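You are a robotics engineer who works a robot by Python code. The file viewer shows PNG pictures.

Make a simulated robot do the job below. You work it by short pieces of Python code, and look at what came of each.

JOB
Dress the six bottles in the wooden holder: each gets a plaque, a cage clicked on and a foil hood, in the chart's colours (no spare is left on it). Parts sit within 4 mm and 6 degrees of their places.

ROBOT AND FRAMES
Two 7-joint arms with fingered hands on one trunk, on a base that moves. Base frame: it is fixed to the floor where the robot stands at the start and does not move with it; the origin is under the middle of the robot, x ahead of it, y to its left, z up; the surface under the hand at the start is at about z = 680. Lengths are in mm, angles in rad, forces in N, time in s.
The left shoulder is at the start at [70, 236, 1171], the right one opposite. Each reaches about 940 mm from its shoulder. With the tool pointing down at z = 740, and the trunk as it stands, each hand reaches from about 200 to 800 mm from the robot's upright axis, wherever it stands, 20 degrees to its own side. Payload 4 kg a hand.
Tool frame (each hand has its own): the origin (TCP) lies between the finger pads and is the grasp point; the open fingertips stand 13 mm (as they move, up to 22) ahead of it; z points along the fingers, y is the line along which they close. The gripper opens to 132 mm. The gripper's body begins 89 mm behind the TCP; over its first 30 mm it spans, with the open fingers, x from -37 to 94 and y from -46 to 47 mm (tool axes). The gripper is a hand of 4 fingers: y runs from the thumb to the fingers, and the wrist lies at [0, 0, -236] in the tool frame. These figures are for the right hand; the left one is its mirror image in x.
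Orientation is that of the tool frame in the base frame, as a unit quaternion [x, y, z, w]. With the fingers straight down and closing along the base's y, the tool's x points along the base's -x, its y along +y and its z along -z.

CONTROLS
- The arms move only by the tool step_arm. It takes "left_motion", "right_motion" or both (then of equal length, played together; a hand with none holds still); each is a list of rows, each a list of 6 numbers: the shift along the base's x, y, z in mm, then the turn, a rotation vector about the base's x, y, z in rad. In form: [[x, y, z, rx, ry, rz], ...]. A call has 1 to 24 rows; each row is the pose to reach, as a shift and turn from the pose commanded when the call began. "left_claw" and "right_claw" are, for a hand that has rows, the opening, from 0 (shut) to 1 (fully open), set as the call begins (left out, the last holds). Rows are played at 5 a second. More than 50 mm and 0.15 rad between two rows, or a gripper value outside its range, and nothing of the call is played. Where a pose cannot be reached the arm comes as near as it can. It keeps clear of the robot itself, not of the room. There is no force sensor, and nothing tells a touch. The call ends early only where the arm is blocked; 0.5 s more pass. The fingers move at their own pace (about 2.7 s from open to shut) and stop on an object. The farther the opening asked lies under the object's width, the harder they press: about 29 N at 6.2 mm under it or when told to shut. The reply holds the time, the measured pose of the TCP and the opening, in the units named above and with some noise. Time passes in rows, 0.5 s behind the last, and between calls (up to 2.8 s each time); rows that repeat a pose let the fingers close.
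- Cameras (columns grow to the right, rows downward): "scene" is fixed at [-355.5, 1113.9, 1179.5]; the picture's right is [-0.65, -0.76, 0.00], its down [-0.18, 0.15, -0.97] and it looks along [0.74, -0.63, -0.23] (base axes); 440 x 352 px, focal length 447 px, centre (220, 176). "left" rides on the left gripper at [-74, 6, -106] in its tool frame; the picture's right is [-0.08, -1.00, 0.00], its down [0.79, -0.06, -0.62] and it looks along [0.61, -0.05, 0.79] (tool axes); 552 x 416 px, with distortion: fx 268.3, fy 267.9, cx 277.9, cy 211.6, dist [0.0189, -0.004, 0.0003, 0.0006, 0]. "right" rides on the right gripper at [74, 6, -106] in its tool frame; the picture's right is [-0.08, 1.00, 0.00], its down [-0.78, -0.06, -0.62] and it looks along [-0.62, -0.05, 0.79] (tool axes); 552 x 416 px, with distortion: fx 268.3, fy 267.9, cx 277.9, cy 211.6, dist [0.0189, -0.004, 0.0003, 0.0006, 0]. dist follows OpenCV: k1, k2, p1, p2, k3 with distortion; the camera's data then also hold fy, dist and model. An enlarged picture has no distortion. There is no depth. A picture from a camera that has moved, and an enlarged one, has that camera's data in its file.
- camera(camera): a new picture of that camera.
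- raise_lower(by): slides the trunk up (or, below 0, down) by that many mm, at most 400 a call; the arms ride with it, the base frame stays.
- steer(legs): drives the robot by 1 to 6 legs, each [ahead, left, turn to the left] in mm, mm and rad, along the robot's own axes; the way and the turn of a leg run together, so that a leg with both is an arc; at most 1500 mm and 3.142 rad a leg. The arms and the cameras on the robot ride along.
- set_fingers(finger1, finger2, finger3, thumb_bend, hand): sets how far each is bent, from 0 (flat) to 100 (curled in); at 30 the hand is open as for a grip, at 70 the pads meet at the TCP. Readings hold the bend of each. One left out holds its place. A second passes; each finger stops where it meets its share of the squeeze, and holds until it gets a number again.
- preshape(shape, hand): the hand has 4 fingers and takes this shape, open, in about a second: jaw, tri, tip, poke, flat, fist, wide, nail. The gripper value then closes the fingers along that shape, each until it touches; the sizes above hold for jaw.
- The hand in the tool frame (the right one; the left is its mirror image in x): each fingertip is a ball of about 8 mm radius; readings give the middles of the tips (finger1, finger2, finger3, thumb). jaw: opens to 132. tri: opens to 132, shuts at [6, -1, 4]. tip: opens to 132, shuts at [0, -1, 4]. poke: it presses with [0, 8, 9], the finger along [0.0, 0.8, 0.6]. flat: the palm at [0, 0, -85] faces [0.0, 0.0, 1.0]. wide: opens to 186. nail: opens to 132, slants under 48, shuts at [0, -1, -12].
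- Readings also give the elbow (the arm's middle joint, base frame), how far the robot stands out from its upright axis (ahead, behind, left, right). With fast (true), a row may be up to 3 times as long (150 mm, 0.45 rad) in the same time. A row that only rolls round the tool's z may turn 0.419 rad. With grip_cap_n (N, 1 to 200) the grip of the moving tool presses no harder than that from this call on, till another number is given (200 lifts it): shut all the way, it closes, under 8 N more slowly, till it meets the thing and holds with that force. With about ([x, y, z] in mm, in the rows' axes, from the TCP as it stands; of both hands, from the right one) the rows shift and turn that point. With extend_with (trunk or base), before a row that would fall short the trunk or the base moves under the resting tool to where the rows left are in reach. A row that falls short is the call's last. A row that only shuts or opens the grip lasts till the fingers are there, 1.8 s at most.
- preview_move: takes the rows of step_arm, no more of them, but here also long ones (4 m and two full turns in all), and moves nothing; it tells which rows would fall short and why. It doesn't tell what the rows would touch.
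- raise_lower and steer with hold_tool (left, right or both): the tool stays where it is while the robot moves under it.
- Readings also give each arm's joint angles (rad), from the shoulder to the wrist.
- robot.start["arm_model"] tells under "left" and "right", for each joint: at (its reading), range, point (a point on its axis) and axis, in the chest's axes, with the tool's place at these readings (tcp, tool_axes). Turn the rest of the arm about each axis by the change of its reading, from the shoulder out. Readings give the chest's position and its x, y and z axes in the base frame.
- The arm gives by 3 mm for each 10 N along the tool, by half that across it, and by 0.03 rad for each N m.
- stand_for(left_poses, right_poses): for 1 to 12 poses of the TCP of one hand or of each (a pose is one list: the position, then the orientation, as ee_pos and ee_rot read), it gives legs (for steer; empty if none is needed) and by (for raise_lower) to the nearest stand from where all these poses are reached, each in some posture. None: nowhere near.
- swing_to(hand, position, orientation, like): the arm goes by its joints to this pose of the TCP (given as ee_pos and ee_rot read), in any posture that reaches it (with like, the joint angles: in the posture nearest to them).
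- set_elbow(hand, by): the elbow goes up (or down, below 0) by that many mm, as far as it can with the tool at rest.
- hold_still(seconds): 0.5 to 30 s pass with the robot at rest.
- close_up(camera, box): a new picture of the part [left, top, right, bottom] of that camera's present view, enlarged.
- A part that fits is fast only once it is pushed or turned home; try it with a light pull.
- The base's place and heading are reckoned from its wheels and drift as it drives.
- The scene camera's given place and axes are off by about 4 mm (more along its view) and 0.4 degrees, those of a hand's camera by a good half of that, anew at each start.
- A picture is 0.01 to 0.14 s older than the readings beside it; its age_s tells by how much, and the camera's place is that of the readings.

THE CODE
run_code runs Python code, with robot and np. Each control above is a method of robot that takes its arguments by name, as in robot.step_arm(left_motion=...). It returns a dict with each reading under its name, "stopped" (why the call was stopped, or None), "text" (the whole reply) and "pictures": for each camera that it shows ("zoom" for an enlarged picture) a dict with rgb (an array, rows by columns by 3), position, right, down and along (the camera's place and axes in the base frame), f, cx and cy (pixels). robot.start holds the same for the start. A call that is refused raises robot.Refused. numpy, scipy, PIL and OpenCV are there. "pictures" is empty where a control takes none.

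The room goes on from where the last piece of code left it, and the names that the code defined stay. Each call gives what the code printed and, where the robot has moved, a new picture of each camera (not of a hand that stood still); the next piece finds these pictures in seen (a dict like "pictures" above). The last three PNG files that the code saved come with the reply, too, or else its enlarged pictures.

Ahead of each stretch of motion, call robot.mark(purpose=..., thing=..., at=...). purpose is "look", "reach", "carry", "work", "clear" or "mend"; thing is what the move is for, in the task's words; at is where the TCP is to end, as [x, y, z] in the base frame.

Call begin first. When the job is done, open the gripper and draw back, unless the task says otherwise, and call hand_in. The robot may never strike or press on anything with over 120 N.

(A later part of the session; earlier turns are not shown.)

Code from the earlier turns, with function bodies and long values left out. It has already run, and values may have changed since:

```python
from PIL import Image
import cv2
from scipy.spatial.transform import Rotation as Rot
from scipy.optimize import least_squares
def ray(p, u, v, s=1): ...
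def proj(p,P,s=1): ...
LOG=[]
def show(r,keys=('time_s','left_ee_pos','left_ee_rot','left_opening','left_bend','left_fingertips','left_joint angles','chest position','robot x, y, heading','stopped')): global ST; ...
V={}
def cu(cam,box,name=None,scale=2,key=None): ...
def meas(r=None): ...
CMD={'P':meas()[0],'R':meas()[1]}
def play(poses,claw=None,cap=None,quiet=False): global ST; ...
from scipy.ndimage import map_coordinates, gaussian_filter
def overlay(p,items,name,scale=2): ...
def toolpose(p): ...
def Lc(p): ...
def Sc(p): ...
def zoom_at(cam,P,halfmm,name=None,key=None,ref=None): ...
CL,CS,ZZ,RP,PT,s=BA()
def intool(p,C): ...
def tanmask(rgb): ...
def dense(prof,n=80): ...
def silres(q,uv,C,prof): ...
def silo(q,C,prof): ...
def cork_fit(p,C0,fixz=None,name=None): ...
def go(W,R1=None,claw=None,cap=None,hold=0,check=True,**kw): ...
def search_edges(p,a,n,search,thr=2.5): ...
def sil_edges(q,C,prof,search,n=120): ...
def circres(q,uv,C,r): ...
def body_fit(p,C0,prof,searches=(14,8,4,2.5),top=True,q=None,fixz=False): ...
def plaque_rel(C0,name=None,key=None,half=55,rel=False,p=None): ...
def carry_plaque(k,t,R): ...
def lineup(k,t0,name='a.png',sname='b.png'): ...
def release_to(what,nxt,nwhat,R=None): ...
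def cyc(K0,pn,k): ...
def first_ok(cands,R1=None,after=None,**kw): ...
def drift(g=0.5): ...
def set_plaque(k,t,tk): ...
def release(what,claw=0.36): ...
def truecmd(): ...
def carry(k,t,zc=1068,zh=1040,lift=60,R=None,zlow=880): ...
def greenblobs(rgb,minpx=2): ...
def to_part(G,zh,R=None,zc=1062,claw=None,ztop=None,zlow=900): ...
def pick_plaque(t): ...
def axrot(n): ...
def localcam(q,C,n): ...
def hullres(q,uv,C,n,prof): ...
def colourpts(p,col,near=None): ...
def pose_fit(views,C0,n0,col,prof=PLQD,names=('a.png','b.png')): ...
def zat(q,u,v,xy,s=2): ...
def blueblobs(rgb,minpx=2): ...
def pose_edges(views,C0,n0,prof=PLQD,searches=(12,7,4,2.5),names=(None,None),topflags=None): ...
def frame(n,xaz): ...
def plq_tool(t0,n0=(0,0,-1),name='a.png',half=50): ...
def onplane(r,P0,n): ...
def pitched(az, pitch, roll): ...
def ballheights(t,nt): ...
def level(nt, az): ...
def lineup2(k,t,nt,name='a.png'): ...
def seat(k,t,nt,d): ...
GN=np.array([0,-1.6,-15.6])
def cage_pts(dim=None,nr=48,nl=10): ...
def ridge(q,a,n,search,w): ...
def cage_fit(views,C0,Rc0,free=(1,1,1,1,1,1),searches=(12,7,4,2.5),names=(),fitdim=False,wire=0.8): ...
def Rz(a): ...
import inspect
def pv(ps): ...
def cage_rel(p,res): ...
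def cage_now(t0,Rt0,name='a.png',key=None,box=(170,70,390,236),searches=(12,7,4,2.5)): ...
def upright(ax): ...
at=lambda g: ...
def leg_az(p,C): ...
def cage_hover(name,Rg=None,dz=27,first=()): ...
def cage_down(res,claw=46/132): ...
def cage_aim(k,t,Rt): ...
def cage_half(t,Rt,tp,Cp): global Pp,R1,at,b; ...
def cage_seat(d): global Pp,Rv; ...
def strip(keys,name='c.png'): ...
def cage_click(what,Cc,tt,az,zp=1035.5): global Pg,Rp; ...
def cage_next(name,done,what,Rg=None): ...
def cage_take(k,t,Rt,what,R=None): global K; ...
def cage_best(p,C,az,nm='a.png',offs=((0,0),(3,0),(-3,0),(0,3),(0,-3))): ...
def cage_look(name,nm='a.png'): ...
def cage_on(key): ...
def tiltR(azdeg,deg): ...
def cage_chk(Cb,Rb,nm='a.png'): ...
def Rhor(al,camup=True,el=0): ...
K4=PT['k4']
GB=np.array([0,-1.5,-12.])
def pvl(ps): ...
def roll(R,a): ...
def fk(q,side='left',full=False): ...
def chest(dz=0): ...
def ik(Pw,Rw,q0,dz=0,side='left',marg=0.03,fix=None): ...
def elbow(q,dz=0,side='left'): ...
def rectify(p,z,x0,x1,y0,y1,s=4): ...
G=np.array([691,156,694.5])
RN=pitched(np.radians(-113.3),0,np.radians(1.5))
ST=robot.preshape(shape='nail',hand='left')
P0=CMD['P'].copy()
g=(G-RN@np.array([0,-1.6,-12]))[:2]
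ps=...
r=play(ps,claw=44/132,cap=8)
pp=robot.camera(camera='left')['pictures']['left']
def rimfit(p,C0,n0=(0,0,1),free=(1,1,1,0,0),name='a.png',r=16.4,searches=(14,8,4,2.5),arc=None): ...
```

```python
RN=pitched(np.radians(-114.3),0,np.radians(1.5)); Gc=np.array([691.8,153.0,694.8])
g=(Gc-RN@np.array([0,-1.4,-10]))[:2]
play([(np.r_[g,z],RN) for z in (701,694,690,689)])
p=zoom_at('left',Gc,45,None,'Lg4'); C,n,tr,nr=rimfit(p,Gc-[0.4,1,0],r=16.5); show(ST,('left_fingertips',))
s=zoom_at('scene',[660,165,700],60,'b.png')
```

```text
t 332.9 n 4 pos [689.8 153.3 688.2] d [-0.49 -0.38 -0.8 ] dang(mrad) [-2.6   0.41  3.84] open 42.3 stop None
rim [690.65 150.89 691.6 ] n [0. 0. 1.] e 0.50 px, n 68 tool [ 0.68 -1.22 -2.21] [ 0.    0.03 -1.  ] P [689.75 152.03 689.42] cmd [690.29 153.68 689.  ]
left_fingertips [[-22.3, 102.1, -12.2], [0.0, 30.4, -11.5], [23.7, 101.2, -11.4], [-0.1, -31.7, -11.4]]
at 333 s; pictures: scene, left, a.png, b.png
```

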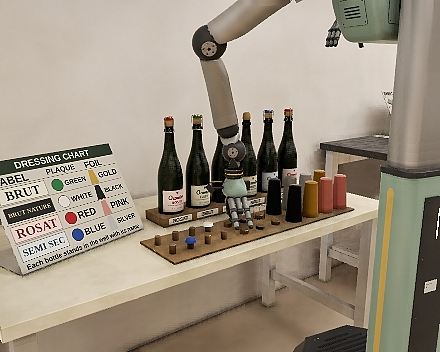

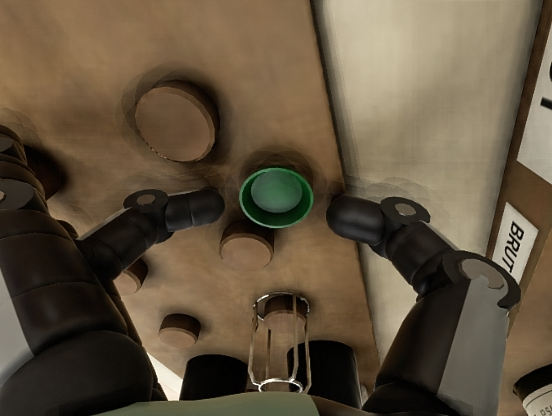

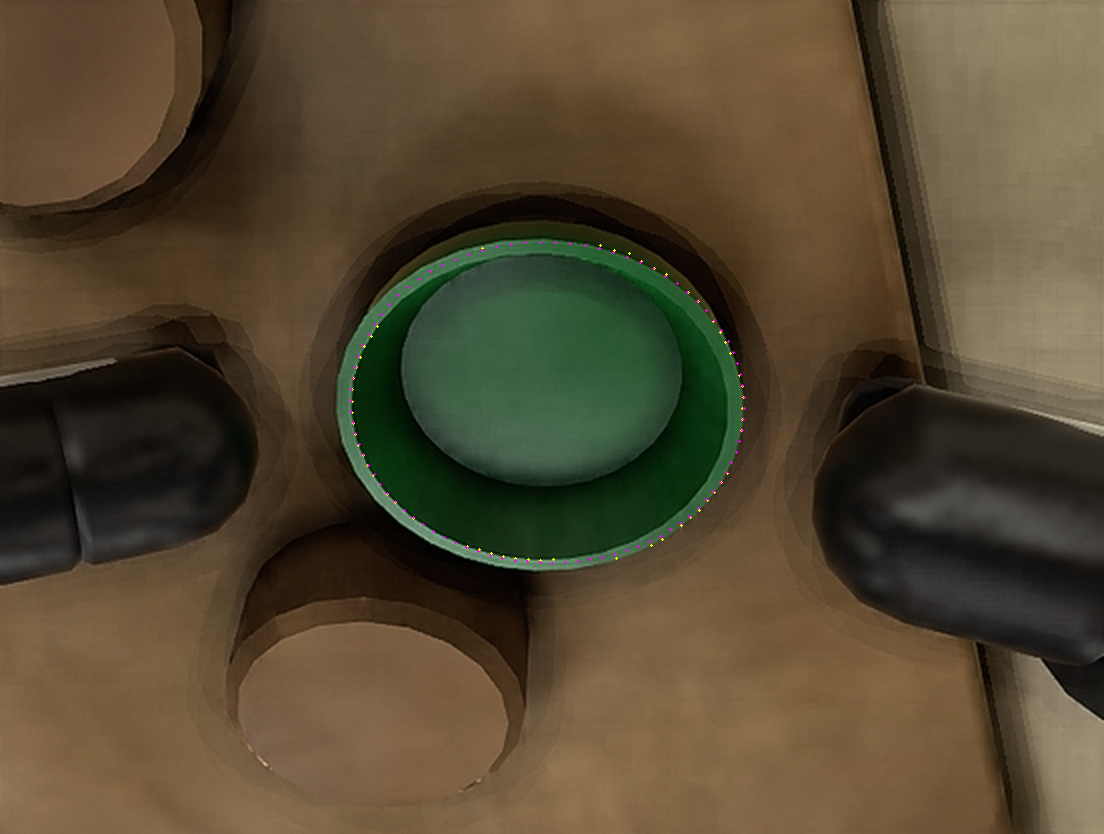

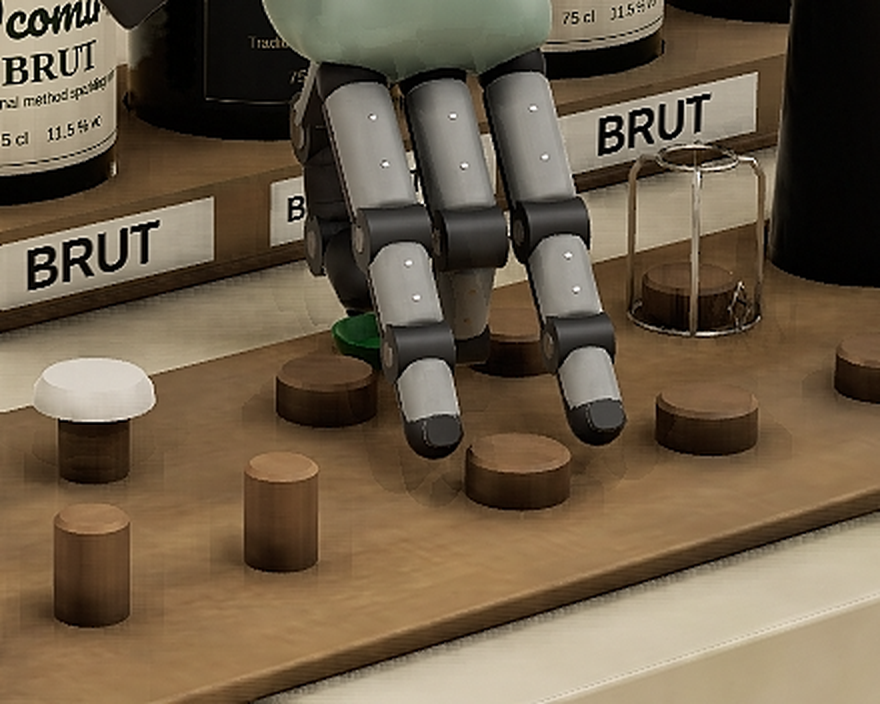

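```python
src=inspect.getsource(rimfit).replace("gr=im[...,1]-0.5*(im[...,0]+im[...,2])*1.25","gr=np.clip(200*(im[...,1]-im[...,0])/(im.sum(2)+30),-12,14)*3"); exec(src); RIMSRC=src
C,n,tr,nr=rimfit(V['Lg3'],G,r=16.5,name=None); C,n,tr,nr=rimfit(V['Lg4'],Gc-[0.4,1,0],r=16.5); rimfit(V['Lg4'],C,r=16.5,free=(1,1,1,1,1),name=None)
```

```text
rim [691.65 152.21 696.19] n [0. 0. 1.] e 0.42 px, n 89 tool [ 1.04 -4.1  11.13] [ 0.    0.02 -1.  ] P [688.58 154.73 707.41] cmd [690.29 153.68 689.  ]
rim [691.14 153.81 696.01] n [0. 0. 1.] e 0.35 px, n 79 tool [-2.17 -0.36 -6.6 ] [ 0.    0.03 -1.  ] P [689.75 152.03 689.42] cmd [690.29 153.68 689.  ]
rim [691.11 153.66 695.72] n [0.03 0.02 1.  ] e 0.31 px, n 87 tool [-2.02 -0.4  -6.31] [-0.03  0.01 -1.  ] P [689.75 152.03 689.42] cmd [690.29 153.68 689.  ]
at 333 s; pictures: a.png
```

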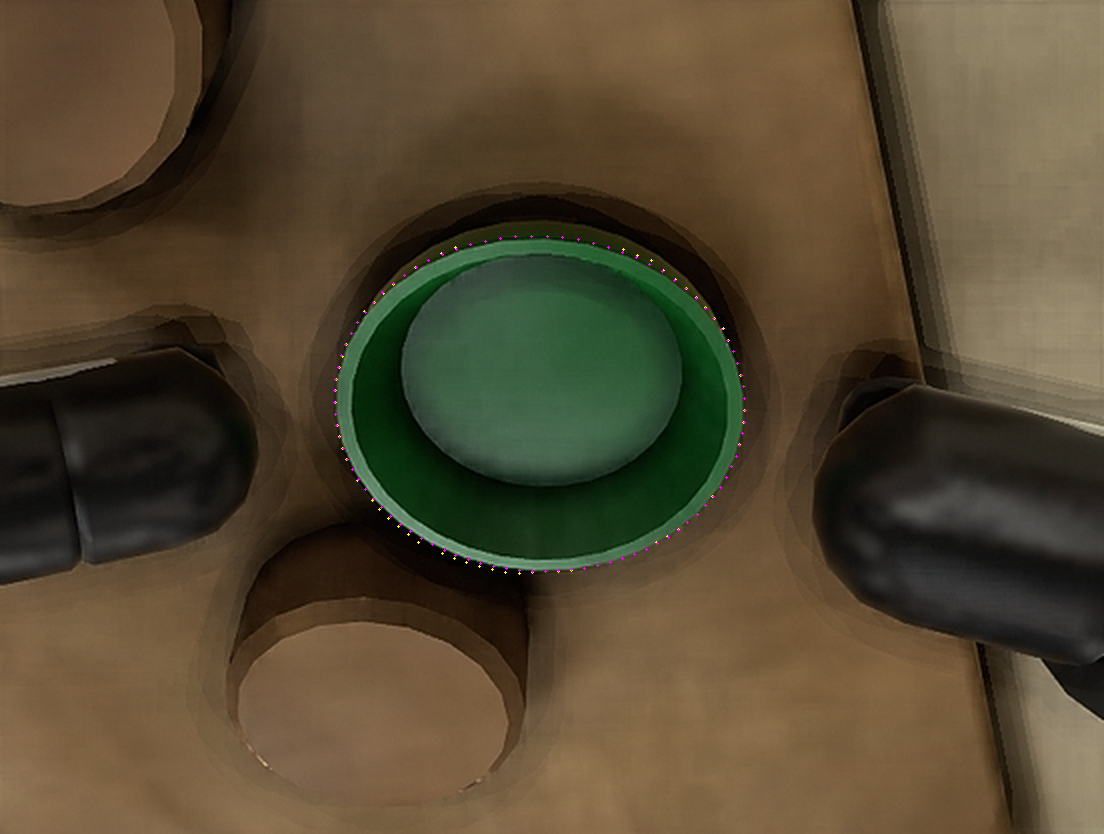

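```python
Pn=CMD['P']+RN@np.array([-1.2,0.8,0]); 
play([(np.r_[Pn[:2],z],RN) for z in (686,683.5)])
p=zoom_at('left',Gc,45,None,'Lg5'); C,n,tr,nr=rimfit(p,C,r=16.65,name='b.png'); show(ST,('left_fingertips',))
if abs(tr[0])<0.9:
    play([(CMD['P'].copy(),RN)]*8,claw=24/132,cap=2.5); show(ST,('left_fingertips',))
    p=zoom_at('left',Gc,45,None,'Lg6'); C,n,tr,nr=rimfit(p,C,r=16.65,free=(1,1,1,1,1))
```

```text
t 333.7 n 2 pos [691.  154.2 684.4] d [ 0.95 -0.91  0.9 ] dang(mrad) [-5.98 -1.74  2.19] open 43.3 stop None
rim [691.58 153.81 694.77] n [0. 0. 1.] e 0.23 px, n 75 tool [-0.52 -0.7  -9.86] [ 0.    0.02 -1.  ] P [690.49 153.67 684.93] cmd [690.05 155.11 683.5 ]
left_fingertips [[-22.3, 102.1, -12.2], [0.0, 30.4, -11.5], [23.7, 101.2, -11.4], [-0.5, -32.3, -13.5]]
t 335.8 n 8 pos [690.6 154.6 684.7] d [ 0.55 -0.51  1.2 ] dang(mrad) [-3.71  2.11  2.18] open 28.8 stop None
left_fingertips [[-22.7, 96.1, -7.1], [-0.1, 20.0, -10.9], [23.2, 96.6, -7.8], [-1.0, -26.2, -13.4]]
rim [691.93 153.13 695.31] n [ 0.04 -0.    1.  ] e 0.35 px, n 72 tool [-0.93 -2.12 -9.99] [-0.01 -0.01 -1.  ] P [689.34 153.22 685.38] cmd [690.05 155.11 683.5 ]
at 336 s; pictures: scene, left, b.png, a.png
```

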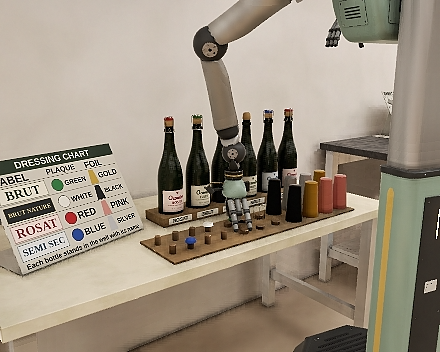

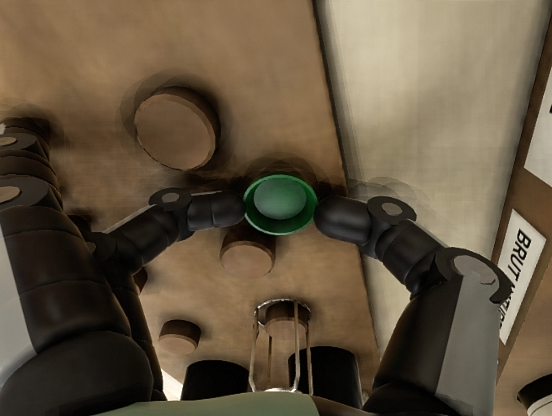

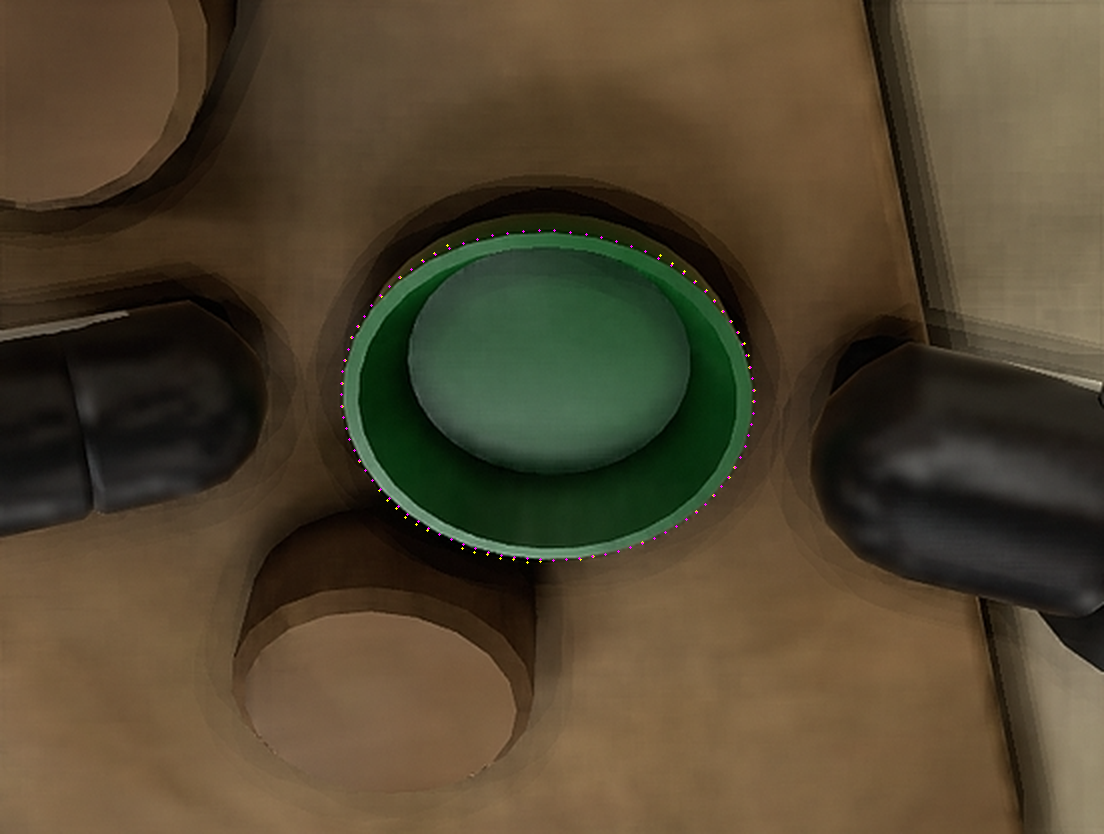

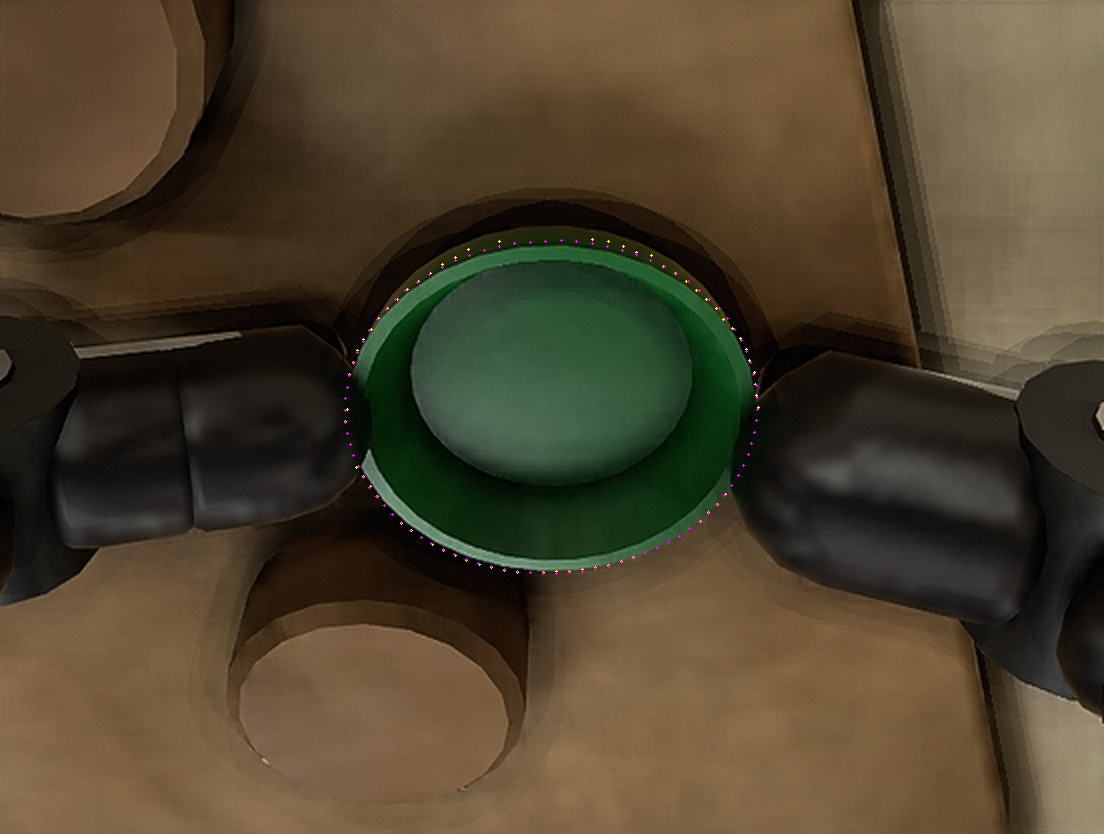

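```python
P0=CMD['P'].copy()
play([(P0+[0,0,z],RN) for z in (3,7,12,18)]); show(ST,('left_fingertips',))
Pq,Rq=meas(); p=zoom_at('left',Pq+Rq@tr,45,None,'Lg7'); P,R=toolpose(p); C,n,tr,nr=rimfit(p,P+R@tr,R@nr,r=16.65,free=(1,1,1,1,1))
```

```text
t 337.0 n 4 pos [689.4 156.  702.8] d [-0.65  0.89  1.3 ] dang(mrad) [-2.6   0.41  3.84] open 28.1 stop None
left_fingertips [[-23.1, 92.8, -4.2], [-0.1, 20.0, -10.9], [22.8, 92.9, -5.3], [-1.0, -26.2, -13.4]]
rim [691.04 154.8  711.17] n [0.06 0.05 1.  ] e 0.30 px, n 68 tool [-1.19 -2.1  -8.79] [-0.07 -0.01 -1.  ] P [688.43 154.63 702.44] cmd [690.05 155.11 701.5 ]
at 337 s; pictures: scene, left, a.png
```

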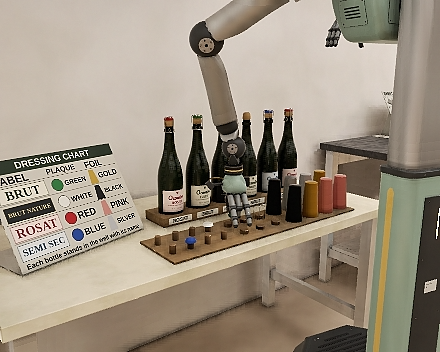

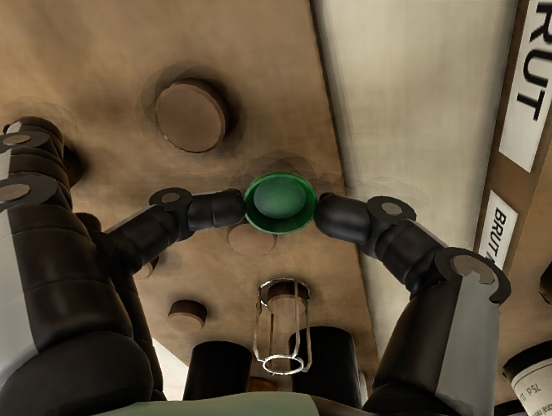

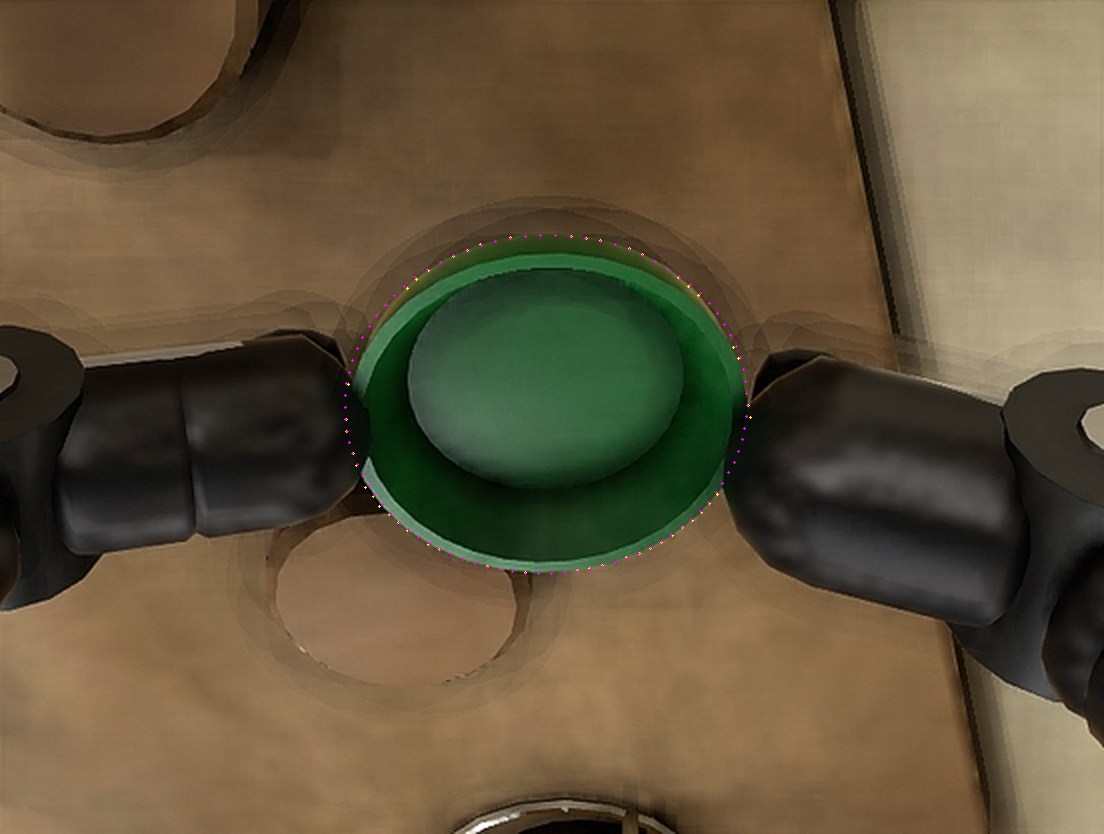

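```python
BX=(222,162,336,248)
pa=cu('left',BX,None,key='Lg8a')
robot.mark(purpose='mend',thing='green plaque, to be turned over on the bare BRUT bottle',at=[float(K4[0]),float(K4[1]),1026])
P0=CMD['P'].copy()
play([(P0+[0,0,z],RN) for z in (3,6,9,12,15,18,21)]); show(ST,('left_fingertips',))
pb=cu('left',BX,None,key='Lg8b')
def blend(pa,pb,name):
    f=lambda p:np.array(Image.fromarray(p['rgb']).resize((1104,832),Image.LANCZOS))
    A,B=f(pa),f(pb); e=cv2.Canny(cv2.GaussianBlur(A,(0,0),1.5),12,30); B=B.copy(); B[e>0]=(255,0,255); Image.fromarray(B).save(name)
blend(pa,pb,'a.png'); Image.fromarray(pb['rgb']).resize((1104,832),Image.LANCZOS).save('b.png')
```

```text
t 338.8 n 7 pos [689.7 155.7 723.6] d [-0.35  0.59  1.1 ] dang(mrad) [-2.6   0.41  3.84] open 28.1 stop None
left_fingertips [[-23.1, 92.8, -4.2], [-0.1, 20.0, -10.9], [22.8, 92.9, -5.3], [-1.0, -26.2, -13.4]]
at 339 s; pictures: scene, left, a.png, b.png
```

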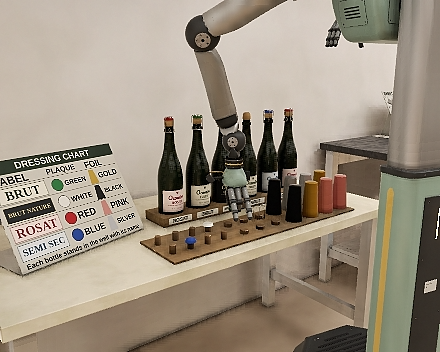

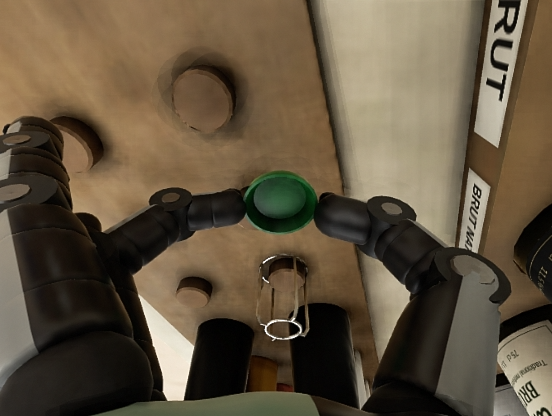

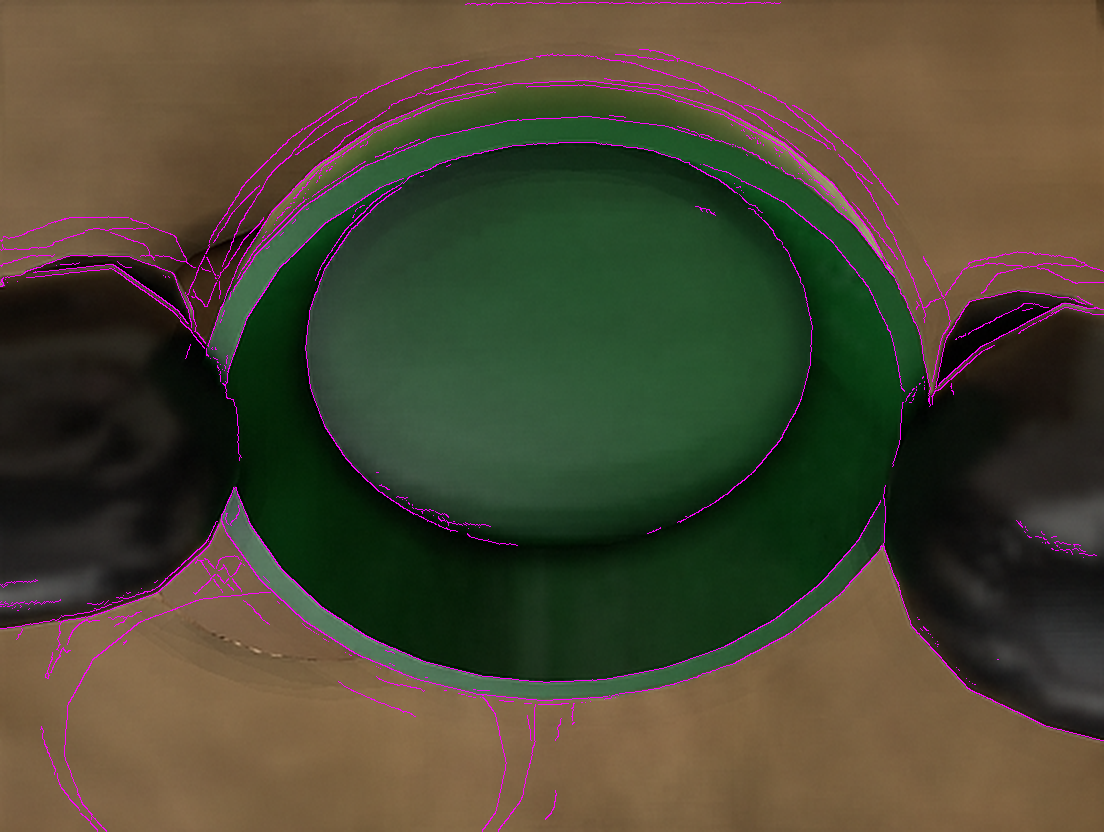

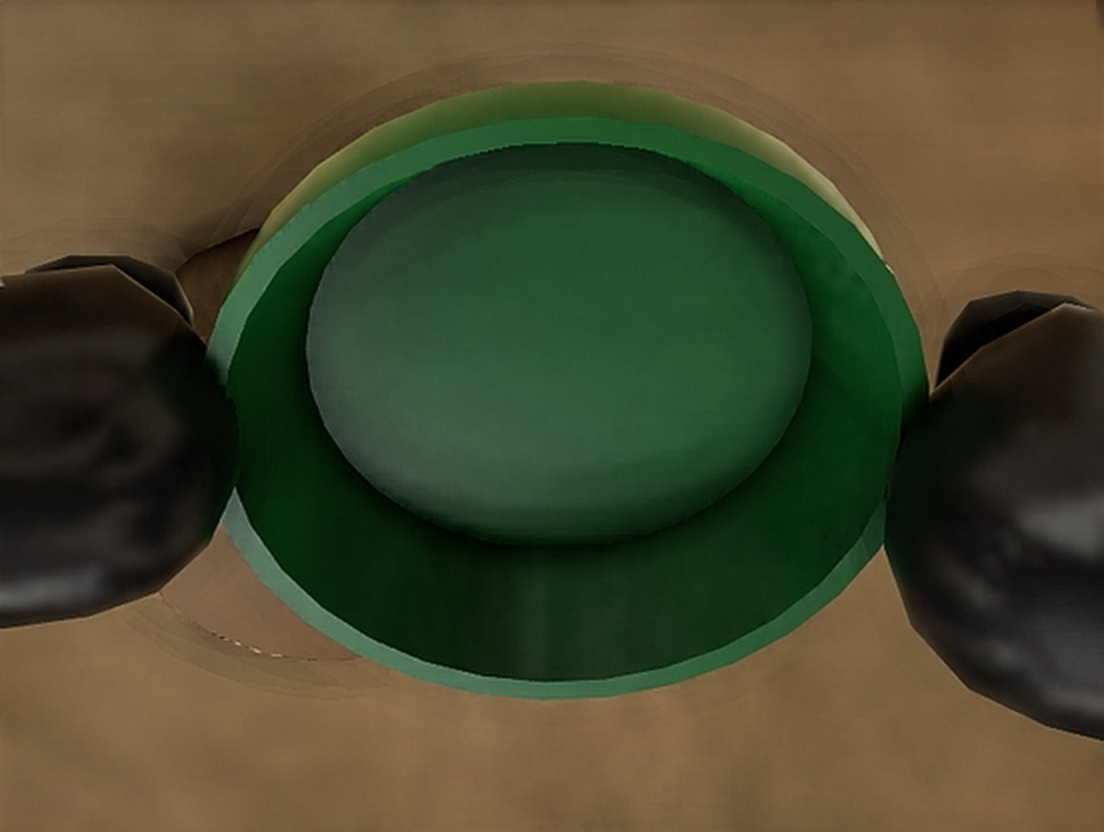

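```python
def rim2(p,C0,n0,name='a.png',r=16.5,searches=(6,3,2),skip=(),free=(1,1,1,1,1)):
    """rim circle by colour edges close to a good first guess"""
    q=Lc(p); C=np.array(C0,float); n=np.array(n0,float); im=gaussian_filter(p['rgb'].astype(float),(.7,.7,0)); th=np.linspace(0,2*np.pi,120,endpoint=False); fr=np.array(free,bool)
    def pts(C,n):
        A=axrot(n); return C+r*(np.outer(np.cos(th),A[:,0])+np.outer(np.sin(th),A[:,1]))
    for sr in searches:
        P0=pts(C,n); a=proj(q,P0); tg=np.roll(a,-1,0)-np.roll(a,1,0); nn=np.stack([tg[:,1],-tg[:,0]],1); nn/=np.linalg.norm(nn,axis=1)[:,None]
        s_=np.arange(-sr,sr+.01,0.25); U=[];ok=[]
        for ai,ni in zip(a,nn):
            xy=((ai+s_[:,None]*ni)-.5)[:,::-1].T; v=np.stack([map_coordinates(im[...,c],xy,order=1,mode='nearest') for c in range(3)],1)
            g=gaussian_filter(np.abs(np.gradient(v[:,0]-v[:,1]))+0.3*np.linalg.norm(np.gradient(v,axis=0),axis=1),2); j=np.argmax(g); U.append(ai+s_[j]*ni); ok.append(g[j]>0.7 and 0<j<len(s_)-1)
        U=np.array(U); ok=np.array(ok); A0=axrot(n)
        def un(x):
            y=np.zeros(5); y[fr]=x; m=A0@np.array([y[3]/16,y[4]/16,1]); return C+y[:3],m/np.linalg.norm(m)
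        def f(x):
            c,m=un(x); P=c+(P0-C)@Rot.from_rotvec(np.cross(n,m)).as_matrix().T; return ((proj(q,P)-U)*nn).sum(1)[ok]
        s=least_squares(f,np.zeros(fr.sum()),loss='cauchy',f_scale=sr/6); C,n=un(s.x)
    if name: overlay(p,[(U[ok],(255,255,0)),(proj(q,pts(C,n)),(255,0,255))],name)
    P,R=toolpose(p); print('rim',C,'n',np.round(n,3).tolist(),'e %.2f px, n %d'%(np.median(abs(s.fun)),ok.sum()),'tool',R.T@(C-P),np.round(R.T@n,3).tolist())
    return C,n,R.T@(C-P),R.T@n
def circ_from(p,pts,C0,n0,r=16.5):
    q=Lc(p); rays=[ray(q,u/2,v/2) for u,v in pts]; A0=axrot(np.array(n0,float))
    def un(x): m=A0@np.array([x[3]/16,x[4]/16,1]); return x[:3],m/np.linalg.norm(m)
    def f(x):
        c,m=un(x); return [np.linalg.norm(o+d*((c-o)@m)/(d@m)-c)-r for o,d in rays]
    s=least_squares(f,np.r_[C0,0,0]); return un(s.x)
P,R=toolpose(pb)
C,n=circ_from(pb,[(580,117),(400,150),(290,235),(215,340),(780,190),(900,300),(928,390),(550,699),(400,675),(280,598),(230,525),(740,660),(860,575)],P+R@np.array([-1,-2,-10.]),[0,0,1])
C,n,tr,nr=rim2(pb,C,n)
# postures for the level regrasp
for al_up,al_dn in ((13,-17),):
  for dz in (0,-100,-200):
    Ra=Rhor(np.radians(al_up),True); Rb_=Rhor(np.radians(al_dn),False); Pa=K4+[0,0,3]-Ra@GB; Pb=K4+[0,0,-2]-Rb_@GB
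    for nm,Pw,Rw,q7 in (('up',Pa,Ra,1.6),('dn',Pb,Rb_,-1.3)):
        for j3 in (-1.2,-0.9,-0.6,-0.3):
            q,e=ik(Pw,Rw,np.array([0,0.2,j3,1.6,0.8,0,q7]),dz=dz,fix=(2,j3)); print(dz,nm,np.round(q,2),'%.3f'%e,np.round(elbow(q,dz)))
```

```text
rim [691.8  152.98 733.24] n [0.048, -0.021, 0.999] e 0.22 px, n 100 tool [-0.67 -2.27 -9.28] [0.004, -0.027, -1.0]
0 up [ 0.05  0.23 -1.03  1.55  1.44 -0.14  1.77] 0.098 [ 461.  161. 1100.]
0 up [-0.01  0.13 -0.9   1.55  1.37 -0.04  1.72] 0.000 [ 434.  137. 1096.]
0 up [-0.18 -0.04 -0.6   1.61  1.07  0.16  1.58] 0.000 [ 371.   98. 1098.]
0 up [-0.31 -0.28 -0.3   1.67  0.68  0.32  1.39] 0.000 [ 319.   37. 1119.]
0 dn [ 0.1   0.64 -1.2   1.74  1.11 -0.12 -1.08] 0.000 [ 499.  288. 1150.]
0 dn [-0.09  0.55 -0.9   1.77  0.9  -0.02 -1.18] 0.000 [ 444.  277. 1134.]
0 dn [-0.26  0.39 -0.6   1.8   0.63  0.08 -1.32] 0.000 [ 385.  247. 1120.]
0 dn [-0.38  0.16 -0.3   1.82  0.29  0.15 -1.5 ] 0.000 [ 328.  189. 1113.]
-100 up [ 0.04  0.24 -0.98  1.9   1.44 -0.17  1.45] 0.102 [ 458.  168. 1001.]
-100 up [-0.01  0.16 -0.9   1.89  1.4  -0.13  1.39] 0.000 [439. 145. 997.]
-100 up [-0.22 -0.07 -0.6   1.94  1.03  0.04  1.28] 0.000 [ 356.   91. 1001.]
-100 up [-0.38 -0.37 -0.32  1.98  0.59  0.16  1.13] 0.010 [ 293.   11. 1035.]
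-100 dn [ 0.15  0.76 -1.2   2.07  1.15 -0.31 -1.26] 0.000 [ 519.  317. 1075.]
-100 dn [-0.07  0.66 -0.9   2.09  0.93 -0.24 -1.33] 0.000 [ 461.  307. 1053.]
-100 dn [-0.26  0.48 -0.6   2.11  0.66 -0.17 -1.42] 0.000 [ 394.  273. 1031.]
-100 dn [-0.41  0.19 -0.3   2.12  0.3  -0.12 -1.56] 0.000 [ 323.  201. 1017.]
-200 up [ 0.06  0.16 -0.92  2.16  1.44 -0.2   1.1 ] 0.109 [462. 139. 898.]
-200 up [ 0.06  0.09 -0.88  2.16  1.44 -0.2   1.05] 0.006 [455. 118. 897.]
-200 up [-0.2  -0.19 -0.6   2.19  0.99 -0.07  0.96] 0.000 [354.  49. 908.]
-200 up [-0.33 -0.37 -0.43  2.21  0.67 -0.03  0.92] 0.074 [306.   4. 933.]
-200 dn [ 0.27  0.81 -1.2   2.34  1.22 -0.52 -1.46] 0.000 [549. 325. 995.]
-200 dn [ 0.03  0.71 -0.9   2.35  1.   -0.48 -1.5 ] 0.000 [492. 313. 964.]
-200 dn [-0.19  0.51 -0.6   2.36  0.71 -0.44 -1.56] 0.000 [421. 277. 932.]
-200 dn [-0.35  0.17 -0.3   2.37  0.32 -0.41 -1.64] 0.000 [339. 191. 911.]
at 339 s; pictures: a.png
```

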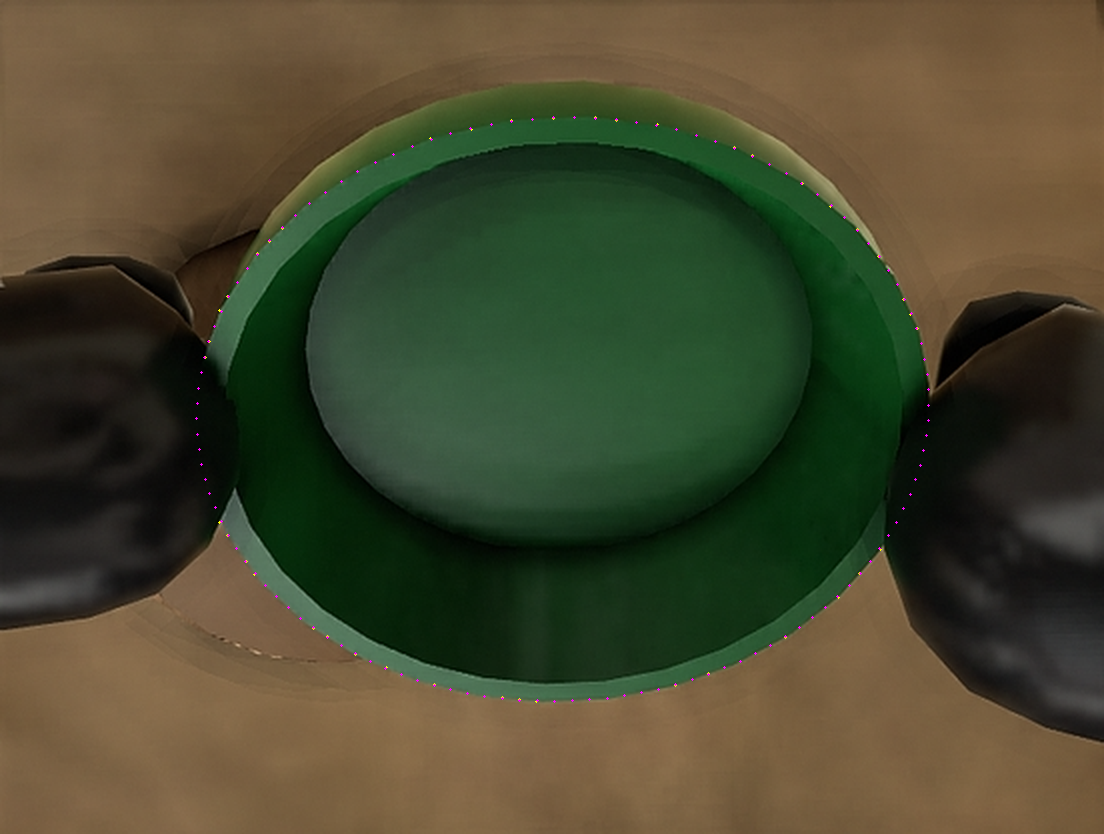

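```python
tb=tr-7.5*nr; R1=level(nr,np.radians(-114))
K=K4; P0=CMD['P'].copy(); h=(K-R1@tb)[:2]+[0.3,0.8]; c=[]
for f,f2,dx in [(0.3,0.9,112),(0.5,0.95,112)]:
    c.append(([P0+[0,0,90],[(P0[0]+K[0]-dx)/2+5,P0[1]+(K[1]-P0[1])*f,930],[K[0]-dx,P0[1]+(K[1]-P0[1])*f2,1060],[*h,1064],[*h,1038]],[35,120,70,22]))
ps=first_ok(c,R1,v0=7,acc=9,v1=5,vmax=38,rotspan=(0.1,0.8),after=[[*h,1024]])
r=play(ps); show(r,('left_opening','left_fingertips','left_joint angles'))
p=cu('left',(195,110,365,238),None,key='Lg9'); P,R=toolpose(p)
C,n,tr2,nr2=rim2(p,P+R@tr,R@nr,name='b.png')
Ck,tk=cork_fit(p,K,fixz=1027,name='a.png'); print(P,CMD['P'])
s=zoom_at('scene',K+[0,0,0],45,'c.png')
```

```text
t 342.8 n 18 pos [ 843.5  -43.6 1036.5] d [-0.27  0.09 -1.5 ] dang(mrad) [-1.47  2.96 -1.47] open 27.6 stop None
left_opening 27.6
left_fingertips [[-23.1, 92.8, -4.2], [0.1, 20.7, -11.0], [22.8, 92.9, -5.3], [-1.0, -26.2, -13.4]]
left_joint angles [1.62, 0.607, -1.93, 1.73, -1.216, -0.031, -0.634]
rim [ 844.29  -44.19 1046.15] n [-0.033, 0.016, 0.999] e 0.18 px, n 98 tool [-0.71 -2.07 -9.01] [0.004, 0.011, -1.0]
cork [ 844.46  -44.89 1027.  ] tool [-0.25 -2.03 10.15] n 370 e 0.05
[ 842.3   -44.13 1037.09] [ 843.77  -43.69 1038.  ]
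at 343 s; pictures: scene, left, b.png, a.png, c.png
```

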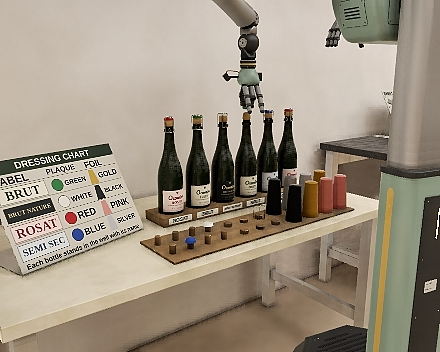

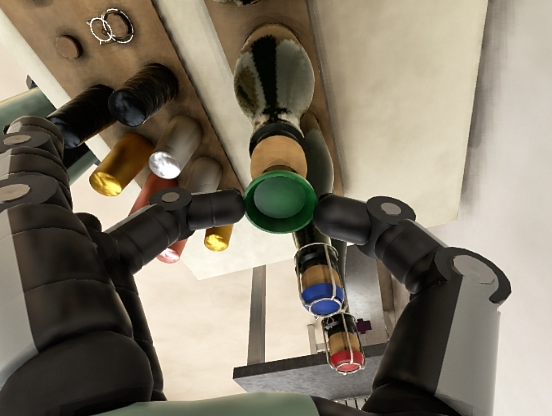

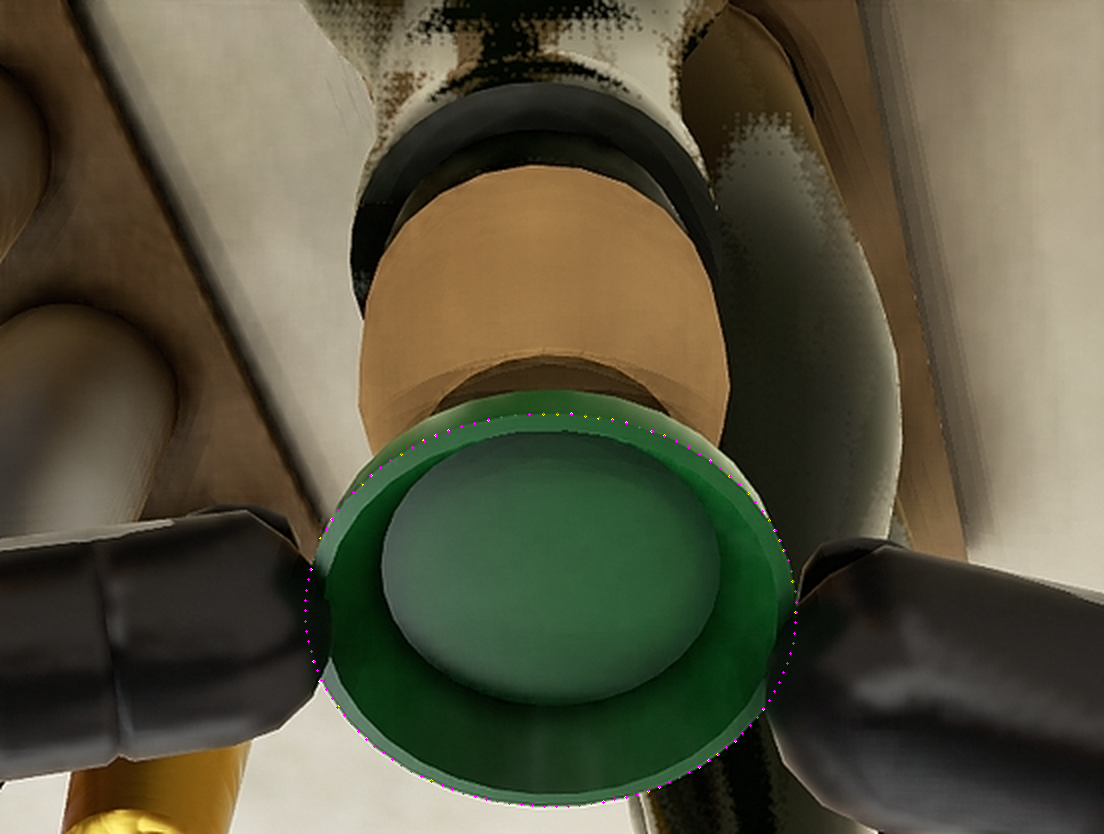

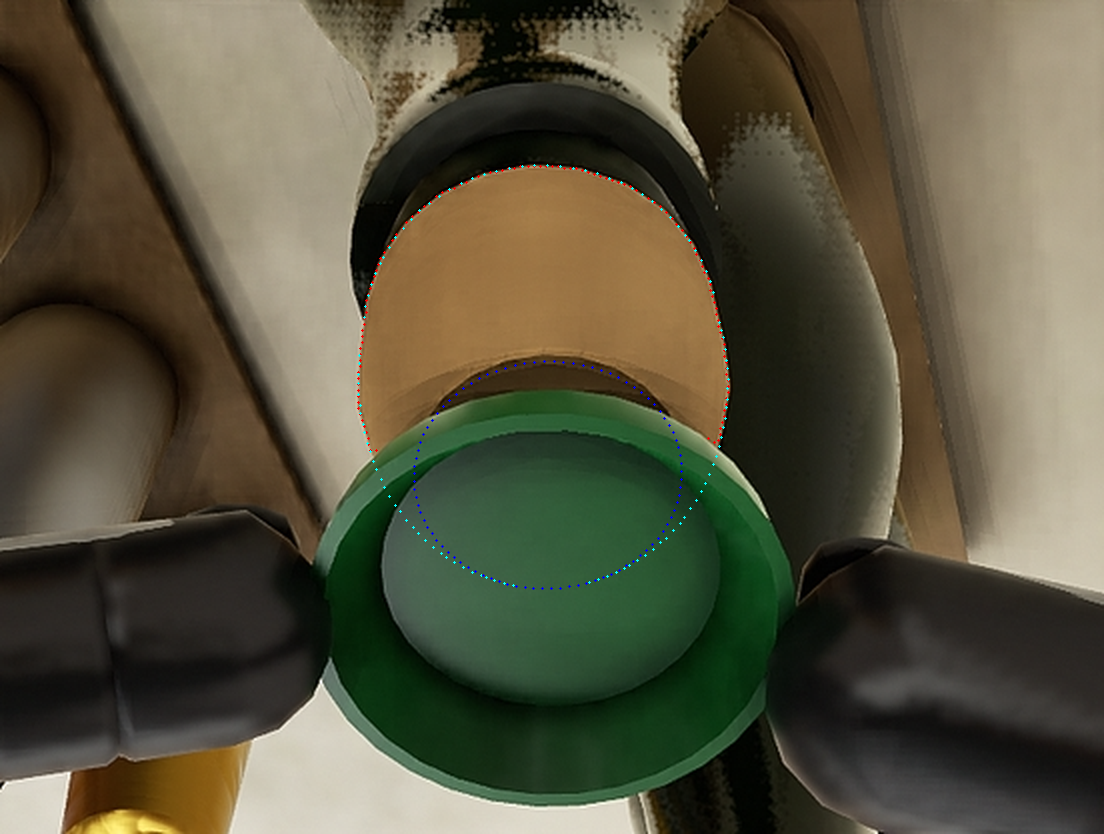

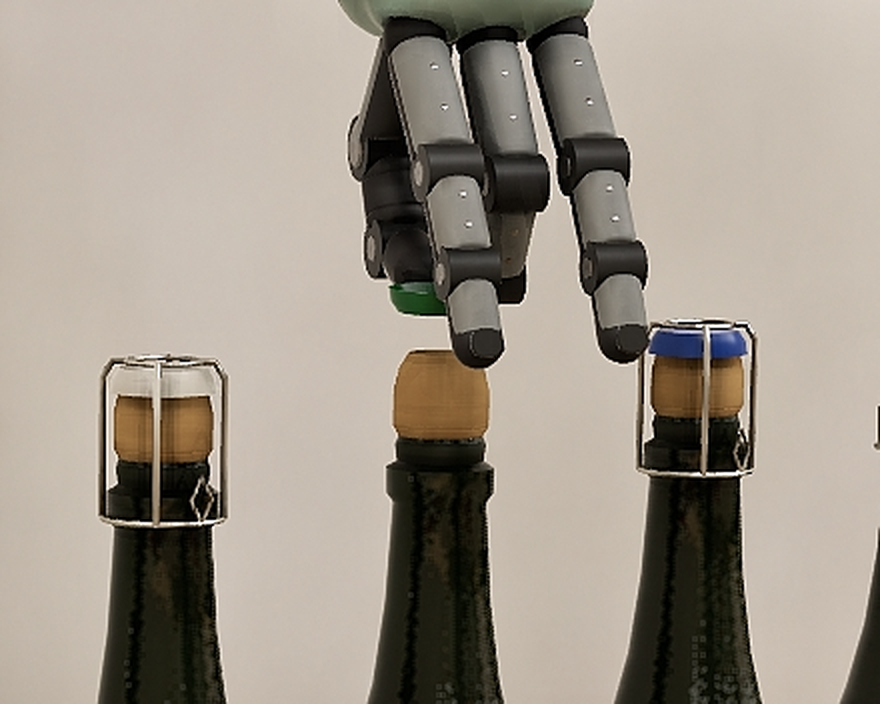

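```python
K4=PT['k4']=np.array([844.8,-44.7,1027.])
Ra=Rhor(np.radians(13),True); Rb_=Rhor(np.radians(-17),False); Pa=K4+[0,0,3]-Ra@GB; Pb=K4+[0,0,-2]-Rb_@GB
def first(t): return t.split('\n')[0][:260]
print('up',first(pvl([(Pa,Ra)]))); print('dn',first(pvl([(Pb,Rb_)])))
up=(CMD['P']+[0,0,50],CMD['R'])
def Rpt(az,el,rollang): return roll(Rhor(np.radians(az),True,np.radians(el)),np.radians(rollang))
for camup,Rf,Pf in ((True,Ra,Pa),(False,Rb_,Pb)):
  r0=0 if camup else 180
  for mid in ([( [800,-120,1100],-70,-45)],[([780,-150,1100],-80,-40),([770,-150,1080],-60,0),([790,-90,1060],-25,0)],[([850,-100,1120],-40,-45),([830,-100,1100],-30,0)],[([780,-200,1100],-90,-30),([780,-200,1060],-60,10),([790,-120,1050],-25,10)]):
    for rr in ((40,20,0),(80,40,0),(0,0,0)):
        seq=[up]+[(np.array(m[0],float),Rpt(m[1],m[2],(rr[i] if camup else 180-rr[i]*1.0))) for i,m in enumerate(mid)]+[(Pf-Rf[:,2]*45,Rf),(Pf,Rf)]
        try: print(camup,mid[0],rr,first(pvl(seq))[:150])
        except Exception as e: print(e)
```

```text
up left hand would fall short: row 1 (row 1: joint 3, 5 at its end (1 is at the shoulder); short by 5.0 mm and 0.733 rad; another posture of the arm reaches the last pose; with extend_with the robot looks for a place from which the rows are in reach)
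dn every row is in reach
True ([800, -120, 1100], -70, -45) (40, 20, 0) left hand would fall short: row 2, 3, 4 (row 2: joint 3, 7 at its end (1 is at the shoulder); short by 18.0 mm and 0.698 rad; another posture of the a
True ([800, -120, 1100], -70, -45) (80, 40, 0) left hand would fall short: row 3, 4 (row 3: joint 2, 3, 5 at its end (1 is at the shoulder); short by 23.0 mm and 1.012 rad; another posture of the a
True ([800, -120, 1100], -70, -45) (0, 0, 0) left hand would fall short: row 2, 3, 4 (row 2: joint 3, 7 at its end (1 is at the shoulder); short by 2.0 mm and 0.087 rad; another posture of the ar
True ([780, -150, 1100], -80, -40) (40, 20, 0) left hand would fall short: row 3, 4, 5, 6 (row 3: the arm would meet the robot's body; short by 8.0 mm and 1.885 rad; another posture of the arm reac
True ([780, -150, 1100], -80, -40) (80, 40, 0) left hand would fall short: row 3, 4, 5, 6 (row 3: the arm would meet the robot's body; short by 9.0 mm and 2.042 rad; another posture of the arm reac
True ([780, -150, 1100], -80, -40) (0, 0, 0) left hand would fall short: row 2, 3, 4, 5, 6 (row 2: joint 3, 7 at its end (1 is at the shoulder); short by 11.0 mm and 0.262 rad; another posture of
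True ([850, -100, 1120], -40, -45) (40, 20, 0) left hand would fall short: row 2, 3, 4, 5 (row 2: joint 3, 7 at its end (1 is at the shoulder); short by 1.0 mm and 0.087 rad; another posture of the
True ([850, -100, 1120], -40, -45) (80, 40, 0) left hand would fall short: row 3, 4, 5 (row 3: the arm would meet the robot's body; short by 9.0 mm and 1.623 rad; another posture of the arm reaches
True ([850, -100, 1120], -40, -45) (0, 0, 0) left hand would fall short: row 3, 4, 5 (row 3: joint 3, 7 at its end (1 is at the shoulder); short by 21.0 mm and 0.663 rad; another posture of the a
True ([780, -200, 1100], -90, -30) (40, 20, 0) left hand would fall short: row 3, 4, 5, 6 (row 3: the arm would meet the robot's body; short by 14.0 mm and 2.042 rad; another posture of the arm rea
True ([780, -200, 1100], -90, -30) (80, 40, 0) left hand would fall short: row 3, 4, 5, 6 (row 3: joint 2, 5 at its end (1 is at the shoulder); short by 16.0 mm and 2.129 rad; another posture of th
True ([780, -200, 1100], -90, -30) (0, 0, 0) left hand would fall short: row 2, 3, 4, 5, 6 (row 2: joint 3, 7 at its end (1 is at the shoulder); short by 25.0 mm and 0.454 rad; another posture of
False ([800, -120, 1100], -70, -45) (40, 20, 0) every row is in reach
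False ([800, -120, 1100], -70, -45) (80, 40, 0) every row is in reach
False ([800, -120, 1100], -70, -45) (0, 0, 0) every row is in reach
False ([780, -150, 1100], -80, -40) (40, 20, 0) every row is in reach
False ([780, -150, 1100], -80, -40) (80, 40, 0) every row is in reach
False ([780, -150, 1100], -80, -40) (0, 0, 0) every row is in reach
False ([850, -100, 1120], -40, -45) (40, 20, 0) every row is in reach
False ([850, -100, 1120], -40, -45) (80, 40, 0) every row is in reach
False ([850, -100, 1120], -40, -45) (0, 0, 0) every row is in reach
False ([780, -200, 1100], -90, -30) (40, 20, 0) every row is in reach
False ([780, -200, 1100], -90, -30) (80, 40, 0) every row is in reach
False ([780, -200, 1100], -90, -30) (0, 0, 0) every row is in reach
at 343 s; pictures: scene
```

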